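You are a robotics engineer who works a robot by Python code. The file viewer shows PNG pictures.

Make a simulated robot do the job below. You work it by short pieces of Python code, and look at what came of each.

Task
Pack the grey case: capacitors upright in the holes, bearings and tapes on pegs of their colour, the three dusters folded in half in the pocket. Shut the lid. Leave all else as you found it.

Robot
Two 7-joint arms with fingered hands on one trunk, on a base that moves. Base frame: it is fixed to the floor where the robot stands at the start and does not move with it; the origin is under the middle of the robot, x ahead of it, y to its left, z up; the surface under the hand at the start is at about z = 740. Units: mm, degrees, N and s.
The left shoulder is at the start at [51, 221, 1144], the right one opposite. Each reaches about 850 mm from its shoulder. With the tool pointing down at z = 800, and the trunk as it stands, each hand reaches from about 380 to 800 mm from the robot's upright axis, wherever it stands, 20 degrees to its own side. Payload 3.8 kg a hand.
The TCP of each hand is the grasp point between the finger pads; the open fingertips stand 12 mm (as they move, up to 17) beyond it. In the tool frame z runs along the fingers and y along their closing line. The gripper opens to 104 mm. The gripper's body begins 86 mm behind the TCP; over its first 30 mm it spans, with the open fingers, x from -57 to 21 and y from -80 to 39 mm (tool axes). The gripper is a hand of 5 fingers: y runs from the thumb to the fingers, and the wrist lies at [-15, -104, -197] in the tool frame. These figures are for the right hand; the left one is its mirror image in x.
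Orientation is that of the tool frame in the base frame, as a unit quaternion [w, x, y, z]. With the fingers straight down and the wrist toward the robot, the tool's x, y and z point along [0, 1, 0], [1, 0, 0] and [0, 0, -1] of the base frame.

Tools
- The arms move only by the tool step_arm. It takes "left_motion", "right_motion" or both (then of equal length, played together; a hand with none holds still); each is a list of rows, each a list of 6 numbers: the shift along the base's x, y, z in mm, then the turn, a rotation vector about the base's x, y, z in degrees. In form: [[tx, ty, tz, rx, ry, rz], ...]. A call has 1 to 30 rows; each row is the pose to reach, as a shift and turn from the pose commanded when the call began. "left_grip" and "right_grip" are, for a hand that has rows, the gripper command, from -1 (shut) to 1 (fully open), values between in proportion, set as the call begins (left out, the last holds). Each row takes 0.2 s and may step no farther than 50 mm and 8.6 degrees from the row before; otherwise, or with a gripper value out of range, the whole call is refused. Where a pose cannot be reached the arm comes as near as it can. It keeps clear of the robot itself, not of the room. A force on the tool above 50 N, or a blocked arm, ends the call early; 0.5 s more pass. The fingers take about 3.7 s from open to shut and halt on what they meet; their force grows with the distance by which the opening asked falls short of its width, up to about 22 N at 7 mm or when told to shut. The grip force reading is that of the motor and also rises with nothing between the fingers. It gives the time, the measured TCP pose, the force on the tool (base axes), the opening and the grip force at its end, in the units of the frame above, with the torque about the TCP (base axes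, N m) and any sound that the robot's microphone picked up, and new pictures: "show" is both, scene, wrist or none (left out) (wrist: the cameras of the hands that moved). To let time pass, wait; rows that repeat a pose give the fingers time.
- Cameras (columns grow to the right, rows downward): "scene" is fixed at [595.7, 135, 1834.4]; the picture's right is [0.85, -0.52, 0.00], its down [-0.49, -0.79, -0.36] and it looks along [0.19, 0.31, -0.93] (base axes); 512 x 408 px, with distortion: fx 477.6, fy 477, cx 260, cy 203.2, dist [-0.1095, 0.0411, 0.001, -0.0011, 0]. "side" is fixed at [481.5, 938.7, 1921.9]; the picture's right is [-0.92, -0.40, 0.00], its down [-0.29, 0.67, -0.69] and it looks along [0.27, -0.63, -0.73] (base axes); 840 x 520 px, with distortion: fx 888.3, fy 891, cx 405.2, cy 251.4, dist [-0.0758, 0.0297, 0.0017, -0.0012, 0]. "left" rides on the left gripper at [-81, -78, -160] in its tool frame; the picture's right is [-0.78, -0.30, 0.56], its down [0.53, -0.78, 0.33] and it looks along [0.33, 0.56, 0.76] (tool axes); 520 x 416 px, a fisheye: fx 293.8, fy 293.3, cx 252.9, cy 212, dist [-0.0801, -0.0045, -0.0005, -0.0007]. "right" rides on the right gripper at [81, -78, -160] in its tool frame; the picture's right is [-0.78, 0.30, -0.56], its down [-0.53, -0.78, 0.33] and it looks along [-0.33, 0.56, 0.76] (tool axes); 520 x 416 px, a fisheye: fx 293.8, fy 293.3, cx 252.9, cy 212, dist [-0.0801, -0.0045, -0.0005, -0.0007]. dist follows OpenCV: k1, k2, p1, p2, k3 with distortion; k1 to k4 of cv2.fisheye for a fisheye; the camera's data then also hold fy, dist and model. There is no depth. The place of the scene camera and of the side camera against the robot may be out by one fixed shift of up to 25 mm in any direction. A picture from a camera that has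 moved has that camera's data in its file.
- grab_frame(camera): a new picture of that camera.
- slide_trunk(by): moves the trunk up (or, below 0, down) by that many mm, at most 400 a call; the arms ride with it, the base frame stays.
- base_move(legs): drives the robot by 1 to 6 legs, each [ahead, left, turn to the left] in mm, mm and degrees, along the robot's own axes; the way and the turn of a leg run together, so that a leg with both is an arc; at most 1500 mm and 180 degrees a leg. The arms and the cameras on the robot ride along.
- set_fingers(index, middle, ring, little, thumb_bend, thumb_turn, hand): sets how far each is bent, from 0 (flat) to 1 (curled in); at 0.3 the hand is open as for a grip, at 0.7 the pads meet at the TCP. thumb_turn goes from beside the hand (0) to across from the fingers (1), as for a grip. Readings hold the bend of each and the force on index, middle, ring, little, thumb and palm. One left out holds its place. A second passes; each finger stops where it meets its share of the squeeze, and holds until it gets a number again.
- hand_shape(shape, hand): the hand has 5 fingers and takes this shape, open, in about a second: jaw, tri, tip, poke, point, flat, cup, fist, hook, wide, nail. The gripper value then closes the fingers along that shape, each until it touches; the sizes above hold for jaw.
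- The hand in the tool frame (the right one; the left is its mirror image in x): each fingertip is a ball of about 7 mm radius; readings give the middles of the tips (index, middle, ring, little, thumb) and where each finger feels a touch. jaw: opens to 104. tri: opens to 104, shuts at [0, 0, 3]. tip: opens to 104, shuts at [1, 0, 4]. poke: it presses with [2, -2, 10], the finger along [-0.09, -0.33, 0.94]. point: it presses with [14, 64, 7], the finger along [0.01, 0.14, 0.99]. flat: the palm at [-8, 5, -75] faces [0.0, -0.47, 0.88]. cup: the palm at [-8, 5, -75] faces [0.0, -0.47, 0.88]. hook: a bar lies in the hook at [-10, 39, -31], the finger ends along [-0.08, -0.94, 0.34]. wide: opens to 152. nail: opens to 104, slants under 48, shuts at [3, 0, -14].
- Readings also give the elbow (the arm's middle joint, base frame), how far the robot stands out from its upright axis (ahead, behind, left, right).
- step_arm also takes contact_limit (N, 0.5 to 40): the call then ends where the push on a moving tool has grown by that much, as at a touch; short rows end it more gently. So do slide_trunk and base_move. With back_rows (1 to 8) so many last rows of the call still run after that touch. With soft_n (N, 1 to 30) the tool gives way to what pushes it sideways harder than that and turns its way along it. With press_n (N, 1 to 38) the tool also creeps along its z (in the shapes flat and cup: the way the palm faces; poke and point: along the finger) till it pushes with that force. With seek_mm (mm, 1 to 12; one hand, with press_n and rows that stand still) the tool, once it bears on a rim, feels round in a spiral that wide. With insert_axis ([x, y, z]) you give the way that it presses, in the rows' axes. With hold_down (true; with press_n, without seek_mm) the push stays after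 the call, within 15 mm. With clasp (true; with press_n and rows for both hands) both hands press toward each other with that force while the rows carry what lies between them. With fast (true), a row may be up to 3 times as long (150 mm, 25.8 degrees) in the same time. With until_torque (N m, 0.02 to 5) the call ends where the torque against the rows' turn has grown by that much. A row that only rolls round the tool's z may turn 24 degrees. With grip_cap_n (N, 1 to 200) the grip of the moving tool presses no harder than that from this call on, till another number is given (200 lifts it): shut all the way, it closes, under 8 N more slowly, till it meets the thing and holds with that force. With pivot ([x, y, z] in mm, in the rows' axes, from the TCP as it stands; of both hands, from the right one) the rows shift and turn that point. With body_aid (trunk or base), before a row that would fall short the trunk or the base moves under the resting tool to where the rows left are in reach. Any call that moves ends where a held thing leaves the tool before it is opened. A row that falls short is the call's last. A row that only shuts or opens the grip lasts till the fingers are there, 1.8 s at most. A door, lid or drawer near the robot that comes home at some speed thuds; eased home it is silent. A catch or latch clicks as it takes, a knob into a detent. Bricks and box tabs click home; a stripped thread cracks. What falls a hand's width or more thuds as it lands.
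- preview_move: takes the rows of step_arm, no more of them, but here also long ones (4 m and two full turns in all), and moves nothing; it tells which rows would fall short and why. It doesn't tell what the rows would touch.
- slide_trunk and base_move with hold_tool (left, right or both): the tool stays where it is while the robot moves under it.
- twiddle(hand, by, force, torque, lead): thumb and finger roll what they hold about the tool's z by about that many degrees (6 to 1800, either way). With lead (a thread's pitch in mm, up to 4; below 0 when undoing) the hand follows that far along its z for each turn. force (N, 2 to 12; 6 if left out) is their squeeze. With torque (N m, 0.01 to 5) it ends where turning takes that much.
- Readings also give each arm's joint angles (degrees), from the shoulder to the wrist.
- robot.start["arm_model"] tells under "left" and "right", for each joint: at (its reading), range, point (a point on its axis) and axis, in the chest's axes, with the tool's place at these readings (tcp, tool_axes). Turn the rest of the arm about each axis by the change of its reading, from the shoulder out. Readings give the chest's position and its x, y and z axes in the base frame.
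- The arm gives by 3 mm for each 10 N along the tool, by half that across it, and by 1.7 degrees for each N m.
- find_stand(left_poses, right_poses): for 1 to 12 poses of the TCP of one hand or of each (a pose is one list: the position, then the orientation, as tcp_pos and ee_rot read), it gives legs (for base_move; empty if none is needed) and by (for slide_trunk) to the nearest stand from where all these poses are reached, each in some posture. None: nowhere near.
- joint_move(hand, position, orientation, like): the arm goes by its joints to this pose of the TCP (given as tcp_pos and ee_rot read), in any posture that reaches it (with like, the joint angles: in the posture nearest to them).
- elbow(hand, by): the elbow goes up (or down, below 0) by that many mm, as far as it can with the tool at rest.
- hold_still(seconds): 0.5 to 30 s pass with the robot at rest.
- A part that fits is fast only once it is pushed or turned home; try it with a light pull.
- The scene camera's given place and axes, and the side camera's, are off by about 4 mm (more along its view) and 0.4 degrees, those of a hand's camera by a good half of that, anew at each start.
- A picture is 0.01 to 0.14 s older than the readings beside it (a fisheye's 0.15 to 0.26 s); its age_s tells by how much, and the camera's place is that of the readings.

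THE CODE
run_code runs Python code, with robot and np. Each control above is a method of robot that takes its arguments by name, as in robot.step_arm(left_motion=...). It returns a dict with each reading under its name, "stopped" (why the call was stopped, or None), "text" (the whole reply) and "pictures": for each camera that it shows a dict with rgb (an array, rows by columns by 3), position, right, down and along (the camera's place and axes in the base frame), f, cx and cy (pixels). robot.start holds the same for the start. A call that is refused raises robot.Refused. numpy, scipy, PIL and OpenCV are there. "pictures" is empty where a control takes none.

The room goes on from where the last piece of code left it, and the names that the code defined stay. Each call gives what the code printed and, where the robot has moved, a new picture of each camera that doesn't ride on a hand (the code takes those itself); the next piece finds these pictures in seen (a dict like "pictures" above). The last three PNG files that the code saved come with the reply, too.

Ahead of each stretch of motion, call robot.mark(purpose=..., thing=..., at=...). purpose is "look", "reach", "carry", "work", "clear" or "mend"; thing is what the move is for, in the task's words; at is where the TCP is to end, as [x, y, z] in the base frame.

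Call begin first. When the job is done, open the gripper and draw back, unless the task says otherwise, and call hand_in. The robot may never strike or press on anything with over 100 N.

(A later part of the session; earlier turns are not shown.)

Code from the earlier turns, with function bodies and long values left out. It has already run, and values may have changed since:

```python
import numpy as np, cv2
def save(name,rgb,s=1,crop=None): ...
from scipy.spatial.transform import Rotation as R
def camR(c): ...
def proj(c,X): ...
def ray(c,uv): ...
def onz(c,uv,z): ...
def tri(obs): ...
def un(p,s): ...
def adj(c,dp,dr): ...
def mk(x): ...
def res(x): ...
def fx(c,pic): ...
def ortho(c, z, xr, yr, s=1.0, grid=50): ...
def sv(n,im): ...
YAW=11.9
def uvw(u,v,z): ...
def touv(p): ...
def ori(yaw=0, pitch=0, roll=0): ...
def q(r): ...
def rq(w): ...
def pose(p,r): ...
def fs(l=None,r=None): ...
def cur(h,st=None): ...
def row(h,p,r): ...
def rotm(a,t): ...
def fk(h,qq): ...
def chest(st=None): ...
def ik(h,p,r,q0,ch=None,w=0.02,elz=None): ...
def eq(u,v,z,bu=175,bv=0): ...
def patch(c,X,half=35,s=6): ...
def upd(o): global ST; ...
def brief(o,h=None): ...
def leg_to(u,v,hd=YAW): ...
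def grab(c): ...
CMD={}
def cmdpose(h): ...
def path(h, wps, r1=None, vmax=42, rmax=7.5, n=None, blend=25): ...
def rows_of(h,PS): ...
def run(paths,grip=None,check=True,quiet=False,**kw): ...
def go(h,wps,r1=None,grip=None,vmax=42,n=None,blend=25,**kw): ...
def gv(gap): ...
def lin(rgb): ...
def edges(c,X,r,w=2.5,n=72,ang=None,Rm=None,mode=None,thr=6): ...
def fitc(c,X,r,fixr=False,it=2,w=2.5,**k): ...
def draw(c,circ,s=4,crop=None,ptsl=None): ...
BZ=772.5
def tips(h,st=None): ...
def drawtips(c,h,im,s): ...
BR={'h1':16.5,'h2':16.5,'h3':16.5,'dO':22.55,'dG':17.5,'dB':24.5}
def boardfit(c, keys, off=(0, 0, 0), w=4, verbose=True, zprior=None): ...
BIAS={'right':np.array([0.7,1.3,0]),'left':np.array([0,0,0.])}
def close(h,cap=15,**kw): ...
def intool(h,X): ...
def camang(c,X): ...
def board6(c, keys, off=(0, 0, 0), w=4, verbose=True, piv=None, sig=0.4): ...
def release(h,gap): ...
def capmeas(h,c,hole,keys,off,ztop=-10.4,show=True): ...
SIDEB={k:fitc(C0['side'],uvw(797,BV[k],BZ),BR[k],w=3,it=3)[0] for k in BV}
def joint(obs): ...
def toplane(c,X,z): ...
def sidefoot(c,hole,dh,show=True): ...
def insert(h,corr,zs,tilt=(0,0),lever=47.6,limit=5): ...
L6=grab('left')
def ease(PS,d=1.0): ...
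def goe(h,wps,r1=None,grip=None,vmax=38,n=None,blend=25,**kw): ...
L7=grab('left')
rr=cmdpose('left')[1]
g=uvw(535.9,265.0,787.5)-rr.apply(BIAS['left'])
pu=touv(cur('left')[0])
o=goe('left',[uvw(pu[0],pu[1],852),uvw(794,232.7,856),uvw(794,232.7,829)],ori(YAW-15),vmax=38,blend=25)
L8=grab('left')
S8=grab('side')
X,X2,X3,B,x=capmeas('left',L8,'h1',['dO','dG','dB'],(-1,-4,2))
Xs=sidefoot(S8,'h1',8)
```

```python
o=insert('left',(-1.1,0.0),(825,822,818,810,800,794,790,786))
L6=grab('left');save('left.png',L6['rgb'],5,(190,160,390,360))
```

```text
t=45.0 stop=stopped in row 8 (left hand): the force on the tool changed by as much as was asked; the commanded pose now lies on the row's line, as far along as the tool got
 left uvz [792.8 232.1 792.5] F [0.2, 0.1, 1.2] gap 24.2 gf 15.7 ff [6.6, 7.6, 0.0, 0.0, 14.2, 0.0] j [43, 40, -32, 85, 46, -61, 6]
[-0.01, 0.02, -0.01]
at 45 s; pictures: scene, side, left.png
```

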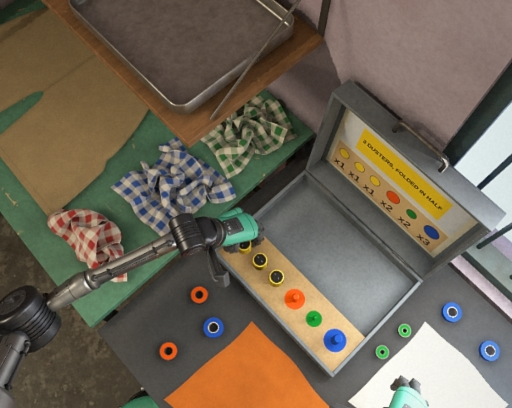

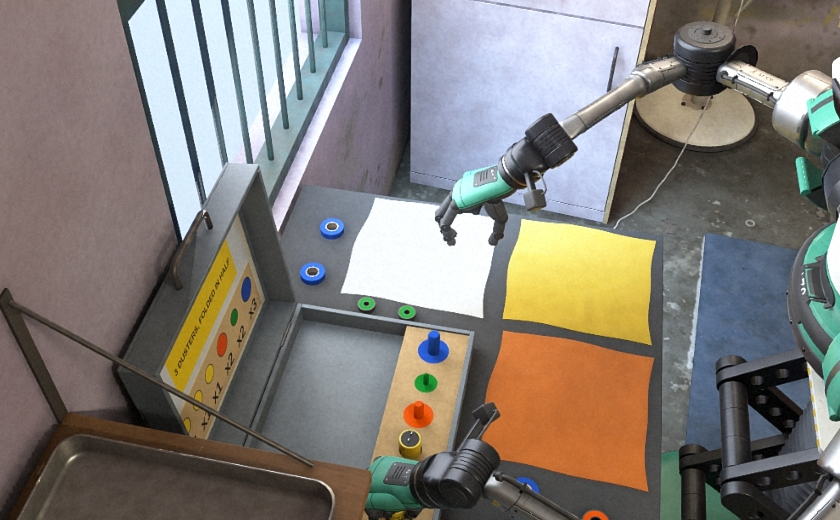

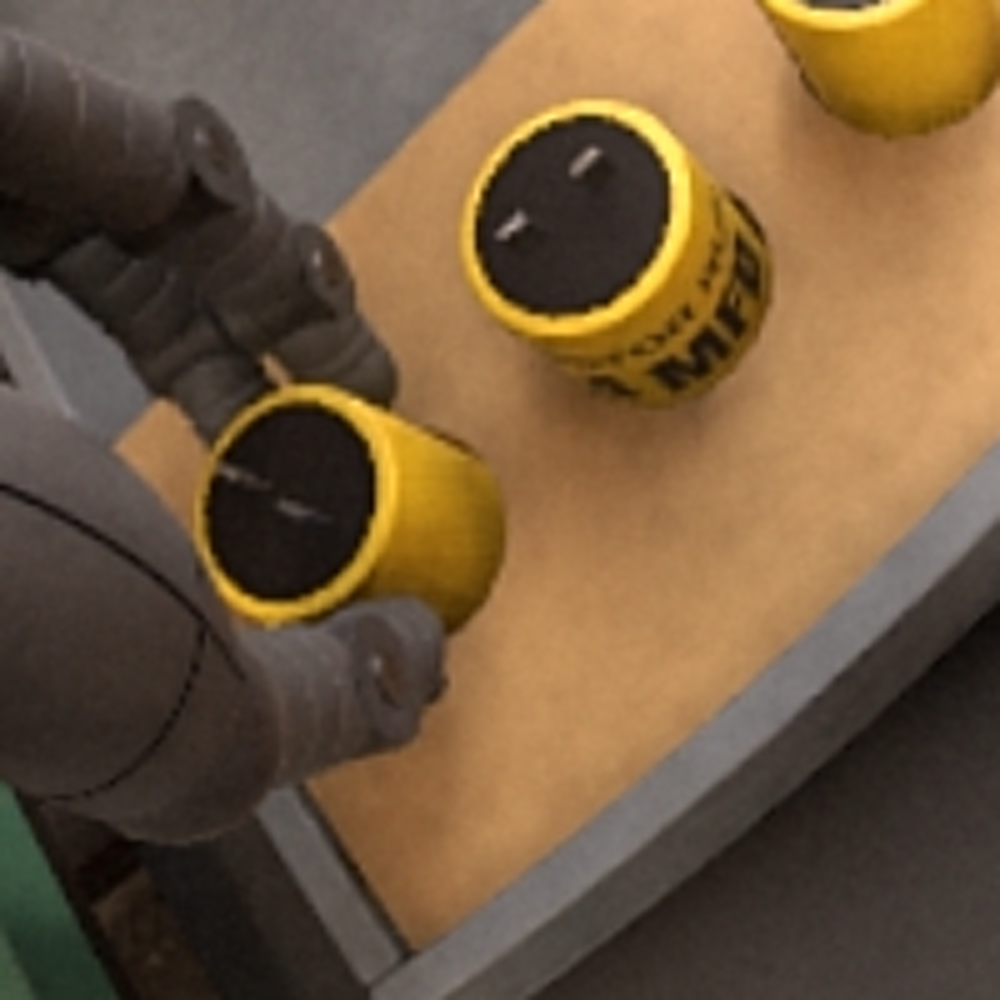

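```python
robot.mark(purpose='clear',thing='capacitor',at=[float(a) for a in uvw(793,232,835)])
release('left',44)
robot.mark(purpose='reach',thing='orange bearing',at=[float(a) for a in uvw(647,227,752)])
pu=touv(cur('left')[0])
o=goe('left',[uvw(pu[0],pu[1],842),uvw(655,227,835),uvw(647,227,785)],ori(YAW-15),grip=gv(56),blend=25)
L7=grab('left');save('left.png',L7['rgb'],2.5)
def ringmeas(h,c,X0_,ro,ri,mo,mi,show=True,w=5):
    Xo,r1,E1,q1=fitc(c,X0_,ro,w=w,it=4,mode=mo)
    Xi,r2,E2,q2=fitc(c,Xo,ri,w=1.8,it=3,mode=mi)
    print('outer',touv(Xo),round(r1,2),q1,'inner',touv(Xi),round(r2,2),q2,'tool',intool(h,Xo))
    if show:
        uv=proj(c,Xo)[0].astype(int);sv('a.png',draw(c,[(Xo,r1),(Xi,r2)],9,(max(0,uv[0]-55),max(0,uv[1]-55),uv[0]+55,uv[1]+55)))
    return Xo,r1,Xi,r2
OR=(-1,0.2,0.8)
for z in(749,752,755): ringmeas('left',L7,uvw(648,226,z),18,10.5,OR,tuple(-np.array(OR)))
```

```text
t=48.7 stop=None
 left uvz [646.7 226.8 784.7] F [0.4, 0.2, -0.1] gap 54.1 gf 0.1 ff [0.0, 0.1, 0.0, 0.0, 0.0, 0.1] j [12, 60, -21, 119, 42, -57, 25]
outer [648.5 225.9 749. ] 17.92 (72, 0.08) inner [648.6 225.9 749. ] 9.71 (72, 0.06) tool [-0.4  2.2 35.7]
outer [647. 225. 752.] 17.65 (72, 0.08) inner [647.1 225.  752. ] 9.57 (72, 0.06) tool [-1.7  0.9 32.7]
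outer [645.5 224.1 755. ] 17.36 (72, 0.08) inner [645.6 224.2 755. ] 9.42 (72, 0.06) tool [-2.9 -0.3 29.7]
at 49 s; pictures: scene, side, left.png, a.png
```

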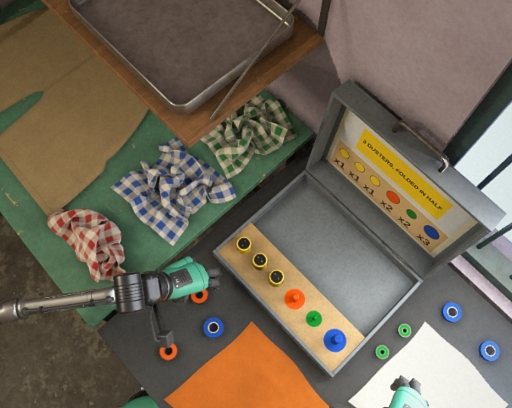

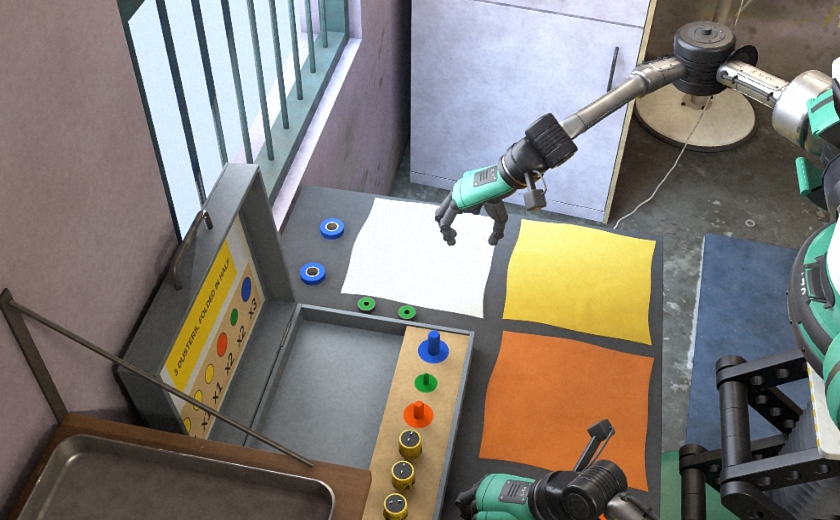

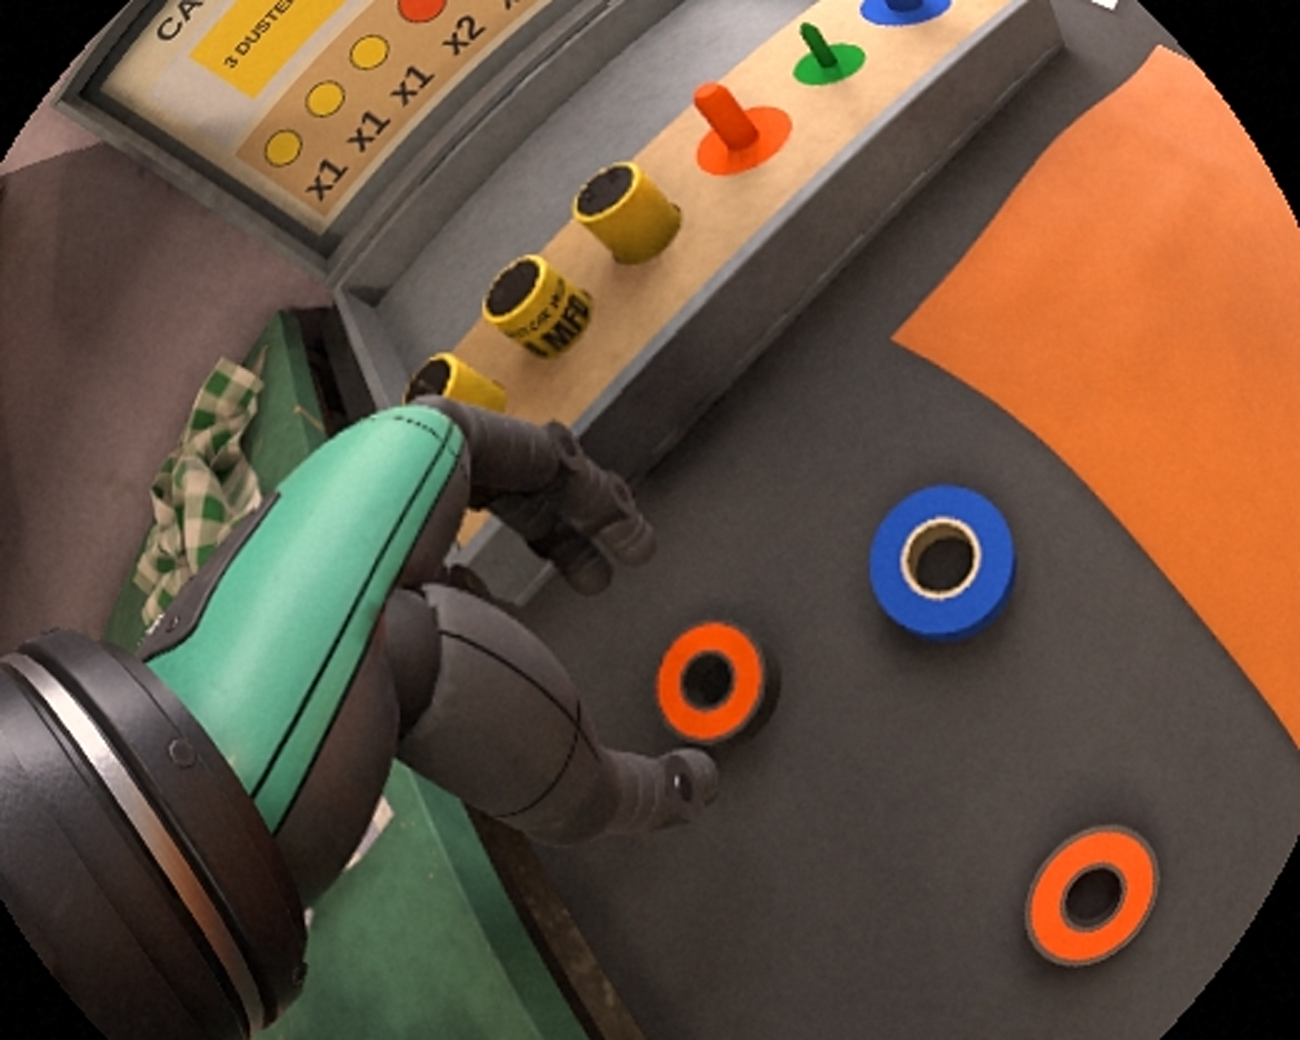

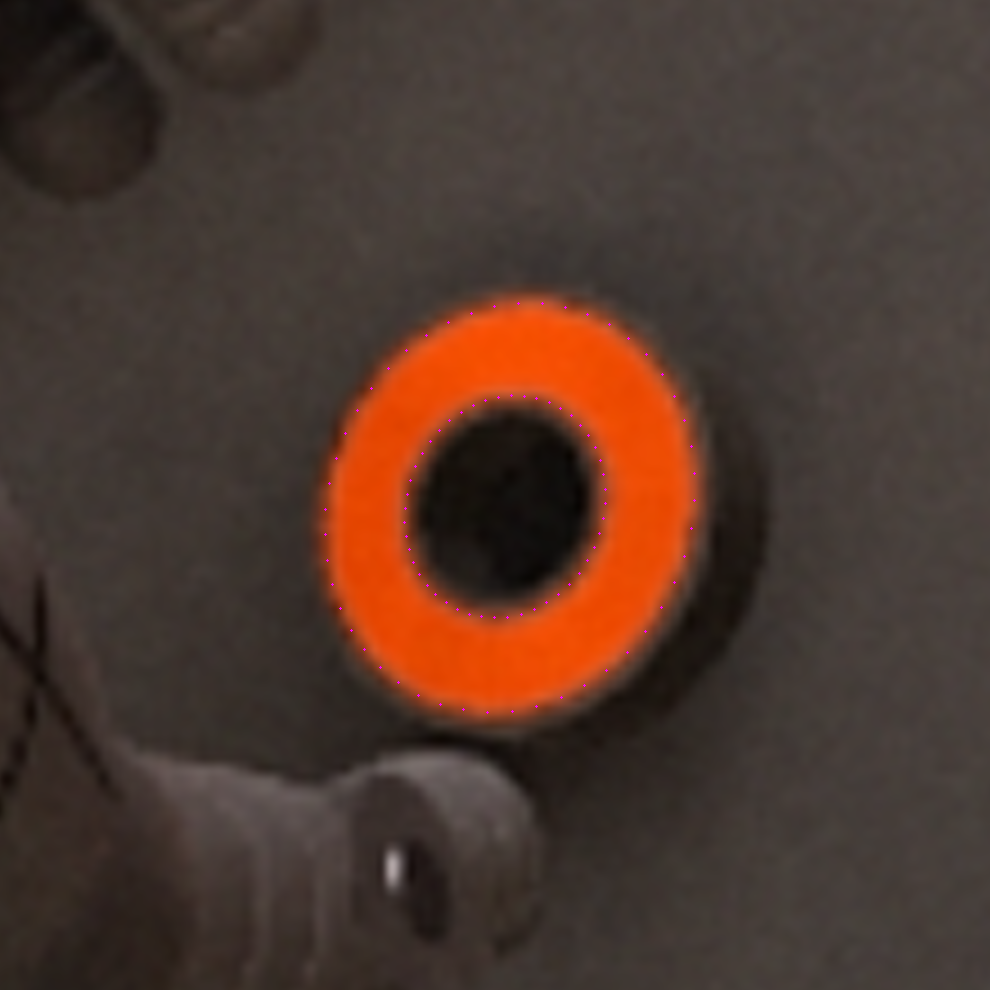

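```python
def down_touch(h,g,z0,zend,limit=2.5):
    p,rr=cmdpose(h)
    PS=[(np.r_[g[:2],z],rr) for z in list(np.linspace(p[2],z0,3)[1:])+list(np.linspace(z0,zend,4)[1:])]
    return run({h:PS},contact_limit=limit)
rr=cmdpose('left')[1];g=uvw(647.3,225.2,751)-rr.apply(BIAS['left'])
o=down_touch('left',g,756,745)
print(o['left_fingertips'])
L8=grab('left')
for z in(749,752,755): ringmeas('left',L8,uvw(647.3,225.2,z),17.7,9.6,OR,tuple(-np.array(OR)))
```

```text
t=51.2 stop=stopped in row 5 (left hand): the force on the tool changed by as much as was asked; the commanded pose now lies on the row's line, as far along as the tool got
 left uvz [645.6 226.9 748.9] F [0.1, 0.3, 0.9] gap 55.7 gf 0.1 ff [0.0, 0.4, 0.0, 0.1, 0.5, 0.0] j [11, 58, -23, 115, 38, -53, 24]
[[-8.8, 35.9, 3.9], [9.2, 34.8, 4.1], [25.0, -7.2, -55.1], [35.7, -8.2, -62.3], [-0.5, -36.4, 2.8]]
outer [648.4 225.7 749. ] 17.94 (72, 0.07) inner [648.4 225.7 749. ] 9.78 (72, 0.08) tool [-0.4  3.  -0.1]
outer [646.5 224.6 752. ] 17.6 (72, 0.07) inner [646.5 224.7 752. ] 9.6 (72, 0.07) tool [-1.9  1.5 -3.1]
outer [644.6 223.5 755. ] 17.26 (72, 0.07) inner [644.6 223.6 755. ] 9.41 (72, 0.07) tool [-3.5 -0.1 -6.1]
at 51 s; pictures: scene, side, a.png
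```

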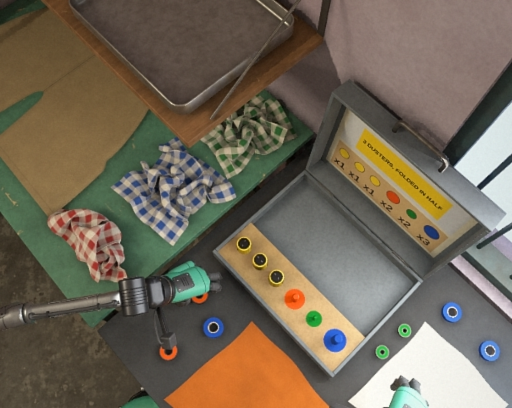

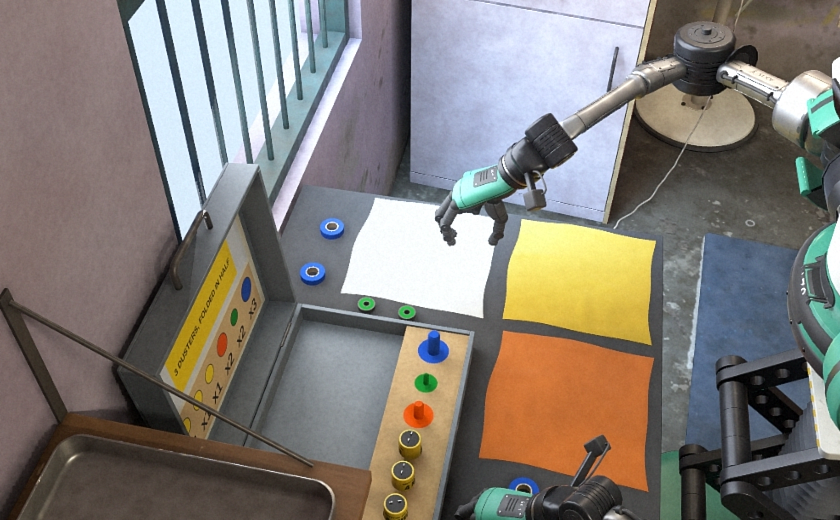

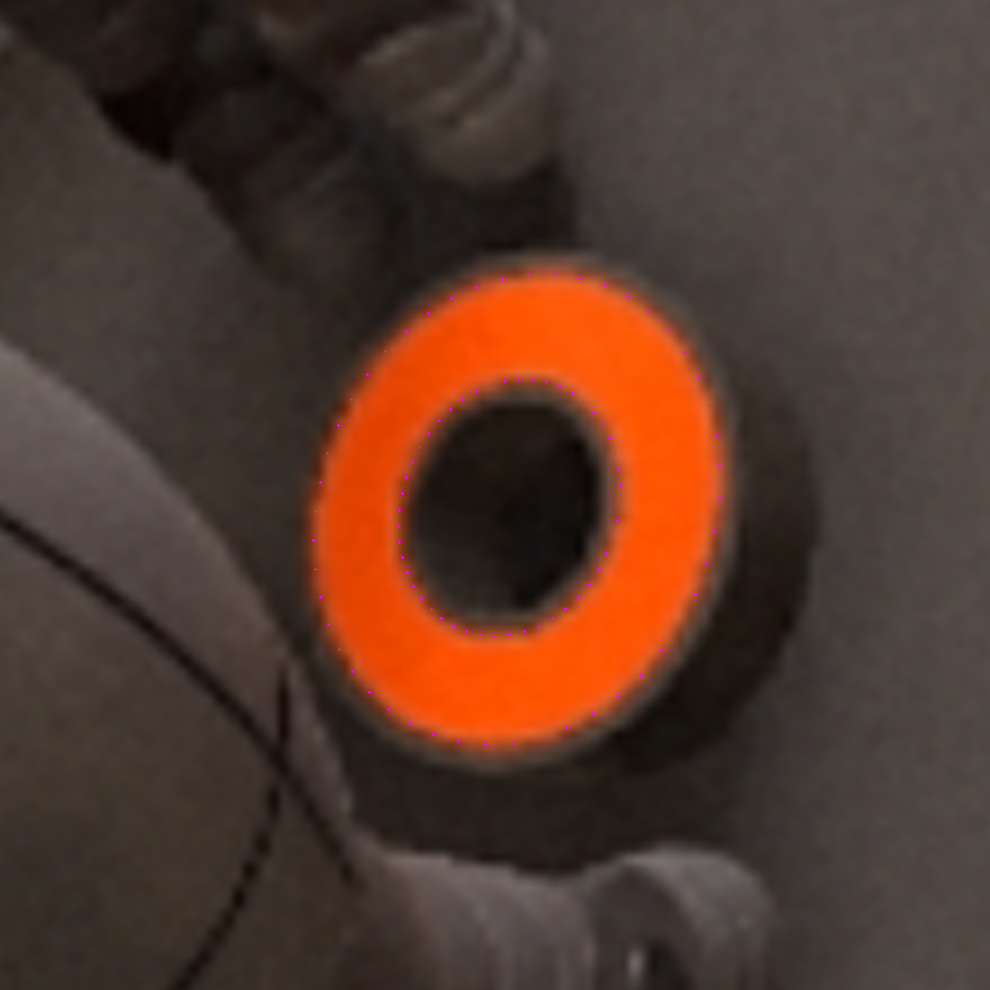

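```python
def close_up(h,dz=0.7,cap=15):
    p,rr=cur(h);CMD.pop(h,None)
    return run({h:[(p+[0,0,dz],rr)]},grip=-1,check=False,grip_cap_n=cap)
o=close_up('left');print(o['left_fingertips']);zg=o['left_tcp_pos'][2]
robot.mark(purpose='carry',thing='orange bearing',at=[float(a) for a in uvw(793,68,786)])
pu=touv(cur('left')[0])
o=goe('left',[uvw(pu[0],pu[1],800),uvw(720,130,838),uvw(792.5,68.5,842),uvw(792.5,68.5,824)],ori(YAW-15),vmax=36,blend=30)
L9=grab('left');S9=grab('side');save('left.png',L9['rgb'],2.5)
p,rr=cur('left')
Xo,r1,Xi,r2=ringmeas('left',L9,p+rr.apply([-0.5,2.2,zg-750]),17.8,9.7,OR,tuple(-np.array(OR)),w=3)
save('b.png',S9['rgb'],12,(385,365,455,440))
```

```text
t=52.9 stop=None
 left uvz [645.8 227.  749.3] F [0.8, 0.3, 0.3] gap 31.7 gf 15.1 ff [7.0, 6.8, 0.0, 0.1, 13.5, 0.1] j [11, 58, -23, 115, 38, -53, 24]
[[-9.2, 21.6, 4.0], [8.6, 21.3, 3.7], [24.8, -7.5, -59.4], [36.4, -7.9, -65.9], [0.6, -24.3, 2.7]]
t=55.2 stop=None
 left uvz [792.   68.1 823.8] F [0.3, 0.2, -0.6] gap 30.6 gf 14.7 ff [7.4, 6.4, 0.0, 0.1, 13.9, 0.0] j [50, 24, -40, 88, 29, -72, 22]
outer [793.7  66.8 824.5] 17.73 (68, 0.11) inner [793.6  66.8 824.5] 9.84 (72, 0.08) tool [-0.8  2.  -0.7]
at 55 s; pictures: scene, side, left.png, a.png, b.png
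```

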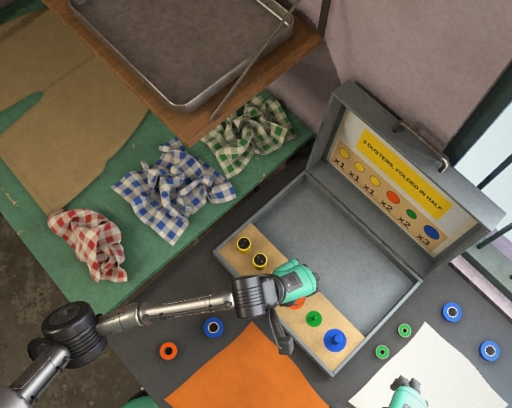

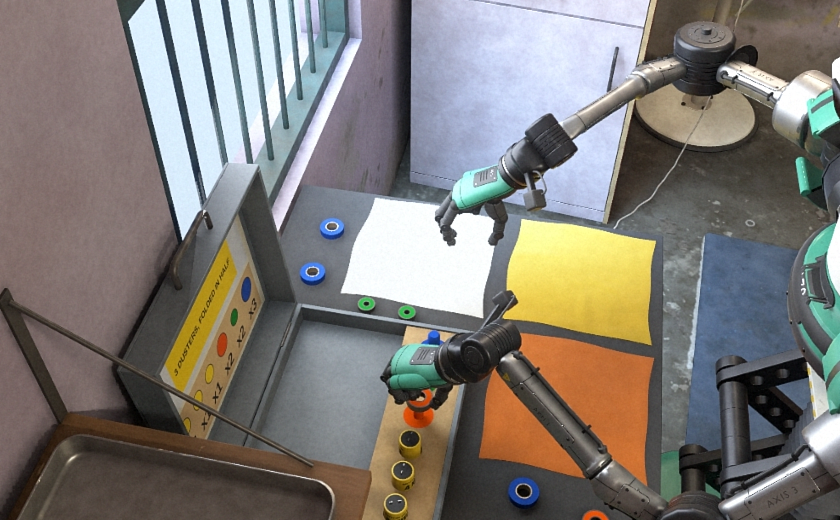

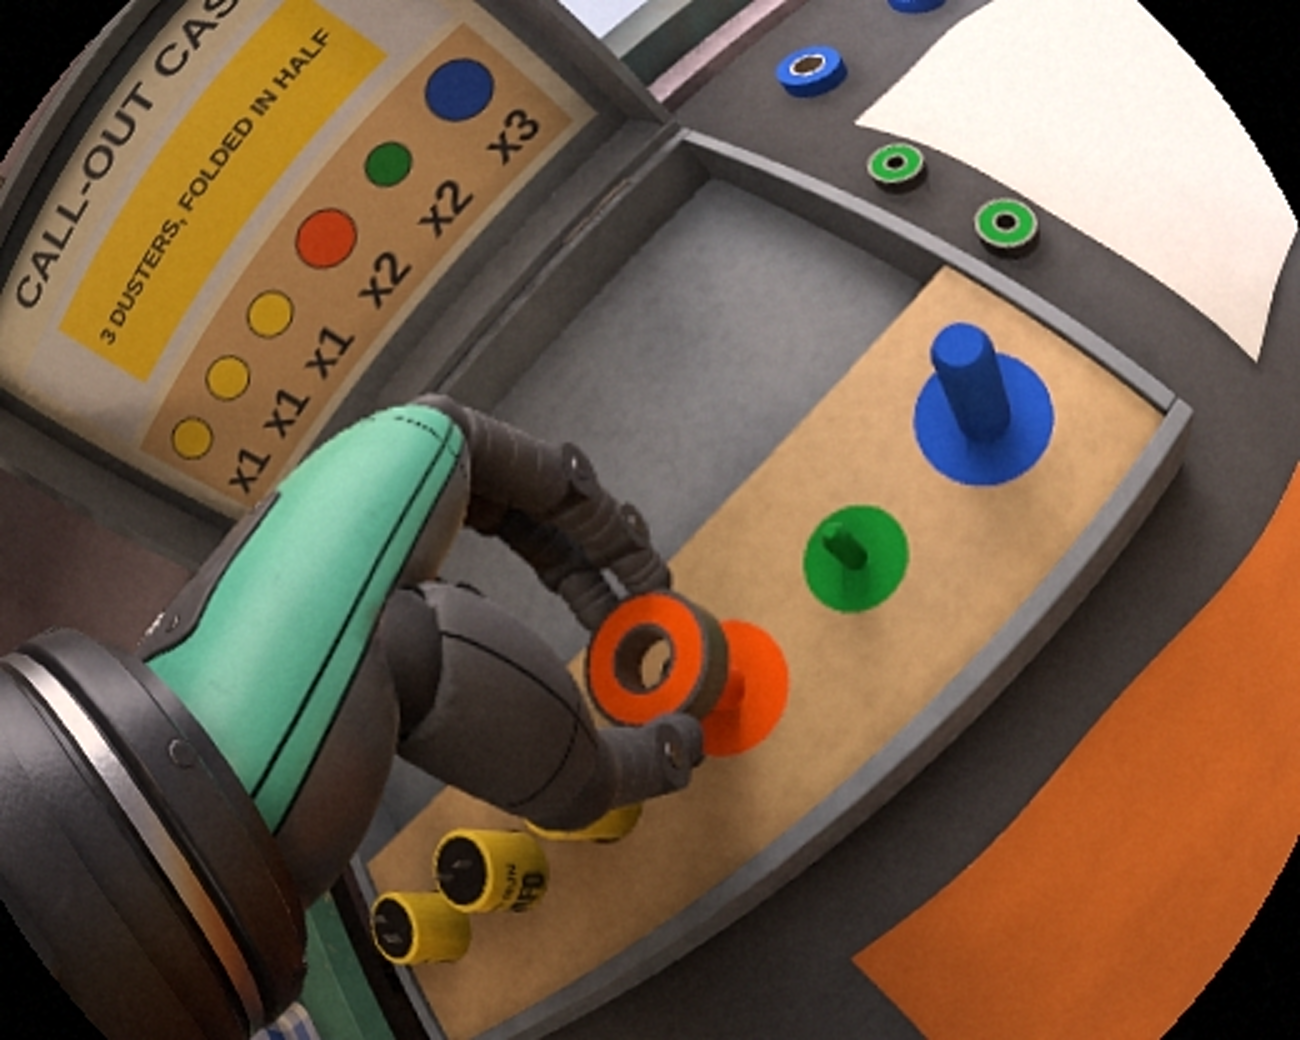

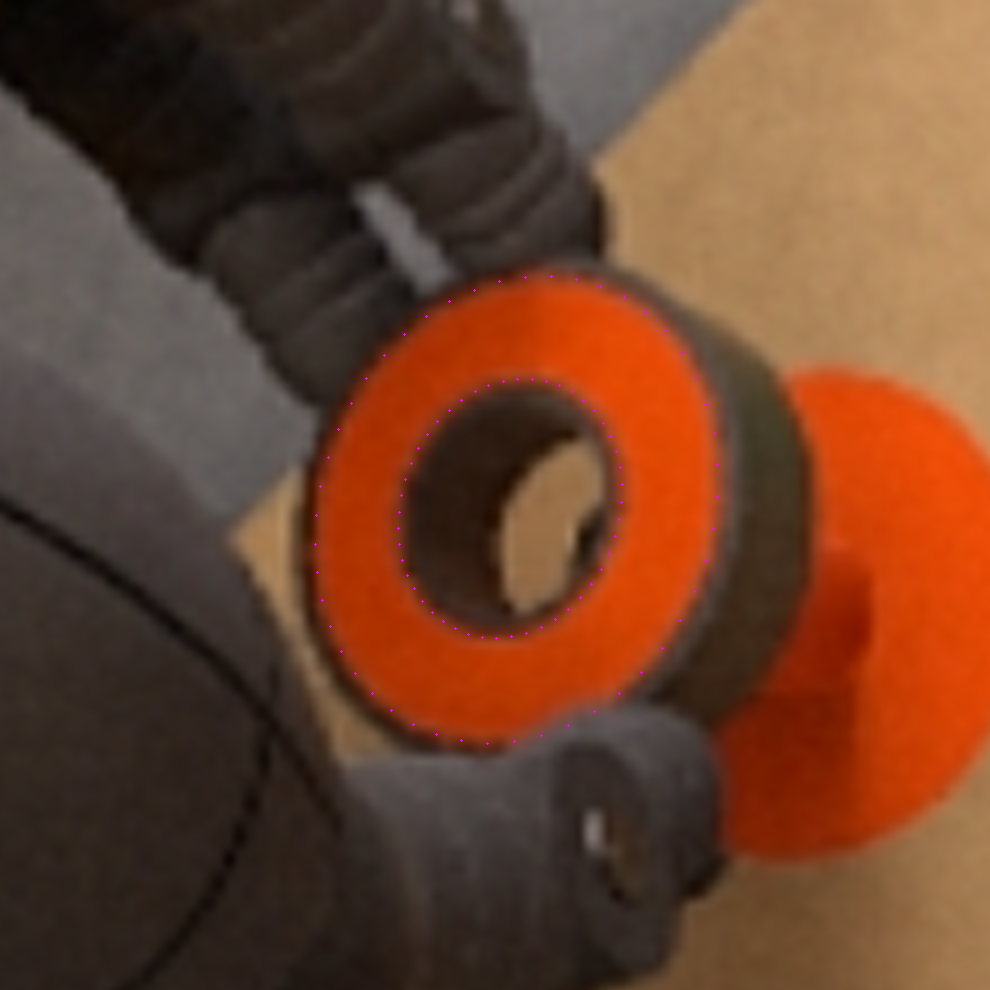

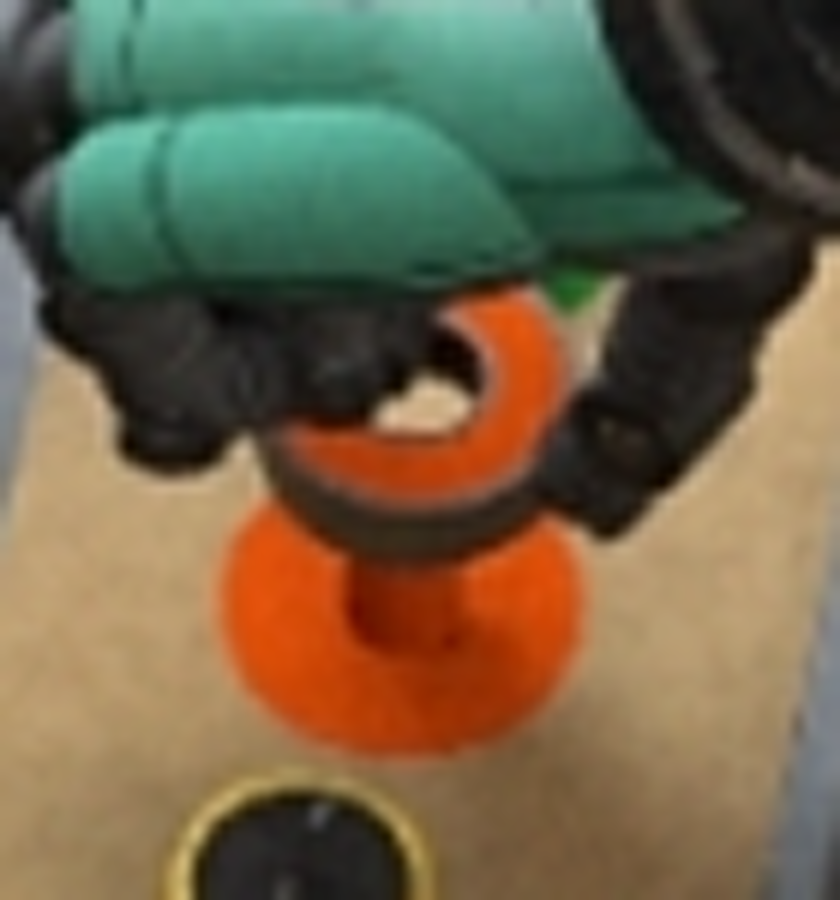

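```python
def pegmeas(h,c,key,keys,off,mode=None):
    x,B=board6(c,keys,off,piv=key)
    a=camang(c,B[key])
    X3,r_,E,qy=fitc(c,B[key],BR[key],fixr=True,w=2.5,it=3,ang=(a-80,a+80),n=40,mode=mode)
    print('disc',touv(B[key]),'arc',touv(X3),qy)
    return x,B,X3
x,B,X3=pegmeas('left',L9,'dO',['dO','dG','dB'],(-2,-4,2))
def sidering(c,key,dh,ro,mode,ang=85,fixr=True):
    X0_=SIDEB[key]+[0,0,dh];a=camang(c,X0_)
    X,r_,E,qy=fitc(c,X0_,ro,fixr=fixr,w=3.5,it=3,mode=mode,ang=(a-ang,a+ang+40),n=50,thr=5)
    uv=proj(c,X)[0].astype(int);sv('b.png',draw(c,[(X,r_),(SIDEB[key],BR[key])],16,(uv[0]-28,uv[1]-25,uv[0]+28,min(520,uv[1]+38)),ptsl=E))
    print('side ring',touv(X),round(r_,2),qy,'rel',touv(X-SIDEB[key]))
    return X
Xs=sidering(S9,'dO',50,17.8,OR)
print('hand rel',touv(Xo-X3))
print(joint([(L9,X3,toplane(L9,Xo,X3[2]),1),(S9,SIDEB['dO'],toplane(S9,Xs,BZ),1)]))
```

```text
board6 [-1.41, -4.13, 0.04, 0.4, -1.97, -0.65] n 182 of 197 sd 0.17
disc [795.6  68.7 772.5] arc [795.4  68.5 772.5] (40, 0.13)
side ring [796.4  72.6 822.5] 17.8 (45, 0.15) rel [-0.8 -0.1 50. ]
hand rel [-1.7 -1.7 52. ]
(array([-0.4, -0.7, 49.4]), array([-0.3,  0.1,  0.3, -0.1]))
at 55 s; pictures: b.png
```

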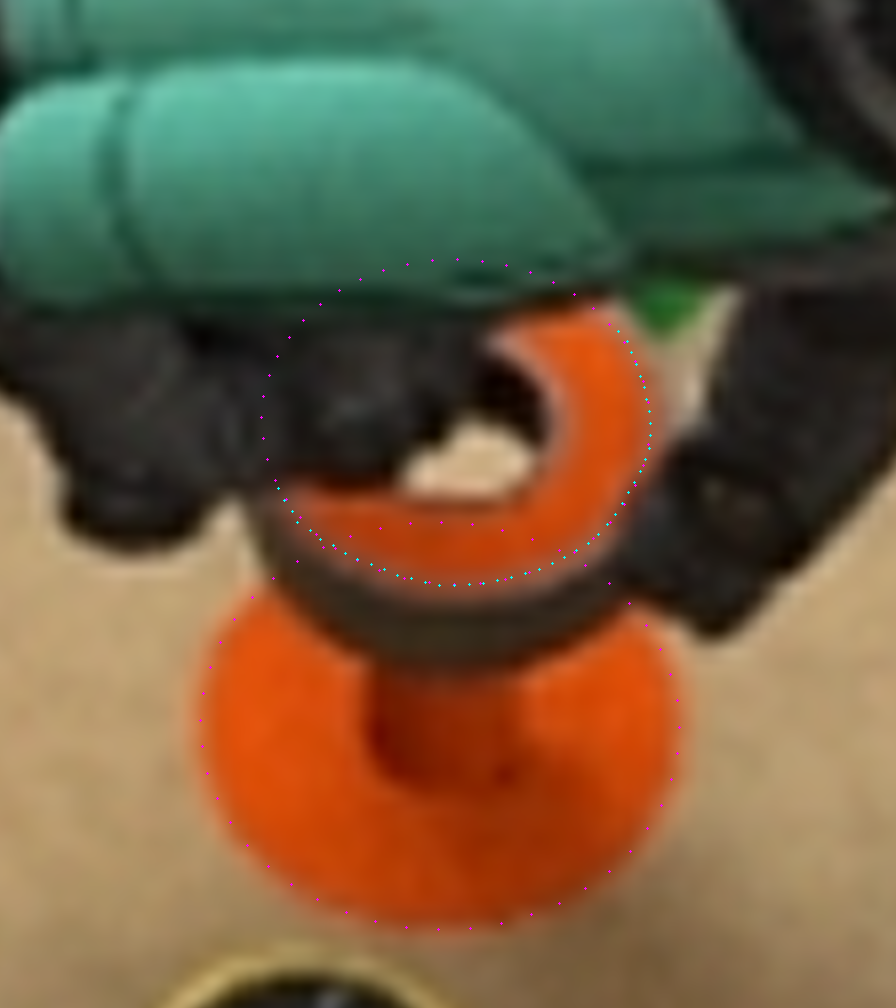

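```python
o=insert('left',(0.6,0.5),(819,816,812,803,794,788,785,781),limit=4)
L6=grab('left');save('left.png',L6['rgb'],5,(190,160,390,360))
```

```text
t=57.9 stop=stopped in row 8 (left hand): the force on the tool changed by as much as was asked; the commanded pose now lies on the row's line, as far along as the tool got
 left uvz [793.6  68.5 786.6] F [0.4, -0.1, 0.6] gap 30.8 gf 15.2 ff [7.6, 6.8, 0.0, 0.0, 13.9, 0.0] j [47, 23, -41, 85, 28, -67, 21]
[0.0, -0.07, 0.0]
at 58 s; pictures: scene, side, left.png
```

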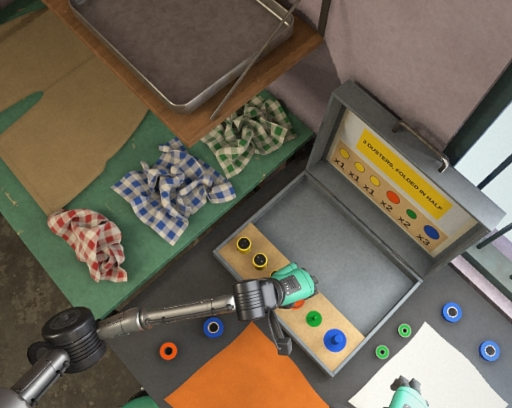

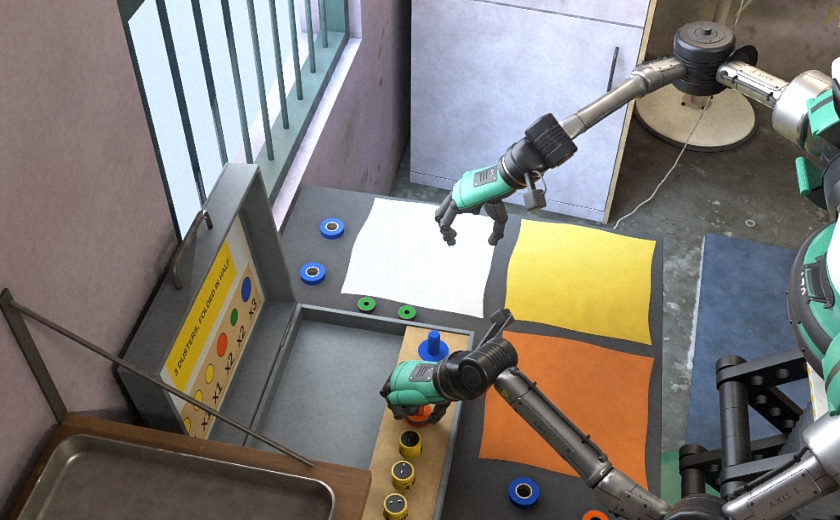

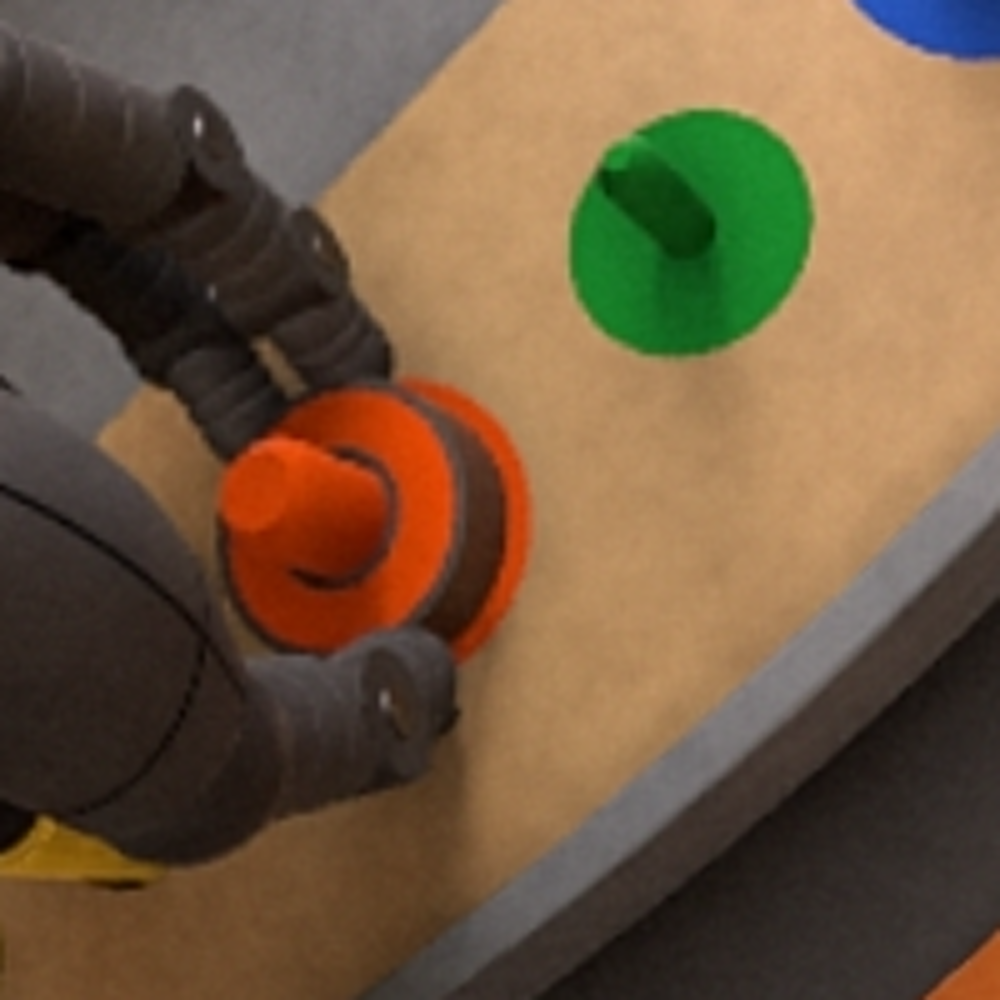

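```python
PO=touv(cur('left')[0]).copy()
robot.mark(purpose='clear',thing='orange bearing',at=[float(a) for a in uvw(793,68,830)])
release('left',46)
robot.mark(purpose='reach',thing='orange bearing',at=[float(a) for a in uvw(515,181,750)])
pu=touv(cur('left')[0])
o=goe('left',[uvw(pu[0],pu[1],842),uvw(560,170,820),uvw(515,181,780)],ori(YAW-30),grip=gv(56),blend=25)
L7=grab('left');save('left.png',L7['rgb'],2.5)
for z in(747,750,753): Xo,r1,Xi,r2=ringmeas('left',L7,uvw(517,180,z),17.8,9.7,OR,tuple(-np.array(OR)))
```

```text
t=62.3 stop=None
 left uvz [513.9 181.  779.6] F [0.2, -0.1, 0.0] gap 53.6 gf 0.1 ff [0.0, 0.1, 0.0, 0.0, 0.1, 0.0] j [-30, 81, 2, 141, 34, -40, 35]
outer [517.5 181.6 747. ] 18.17 (72, 0.09) inner [517.5 181.6 747. ] 9.92 (72, 0.08) tool [ 2.2  2.9 32.6]
outer [515.7 181.1 750. ] 17.89 (72, 0.09) inner [515.7 181.1 750. ] 9.77 (72, 0.08) tool [ 0.9  1.6 29.6]
outer [514.  180.6 753. ] 17.6 (72, 0.09) inner [514.  180.6 753. ] 9.62 (72, 0.08) tool [-0.4  0.3 26.6]
at 62 s; pictures: scene, side, left.png, a.png
```

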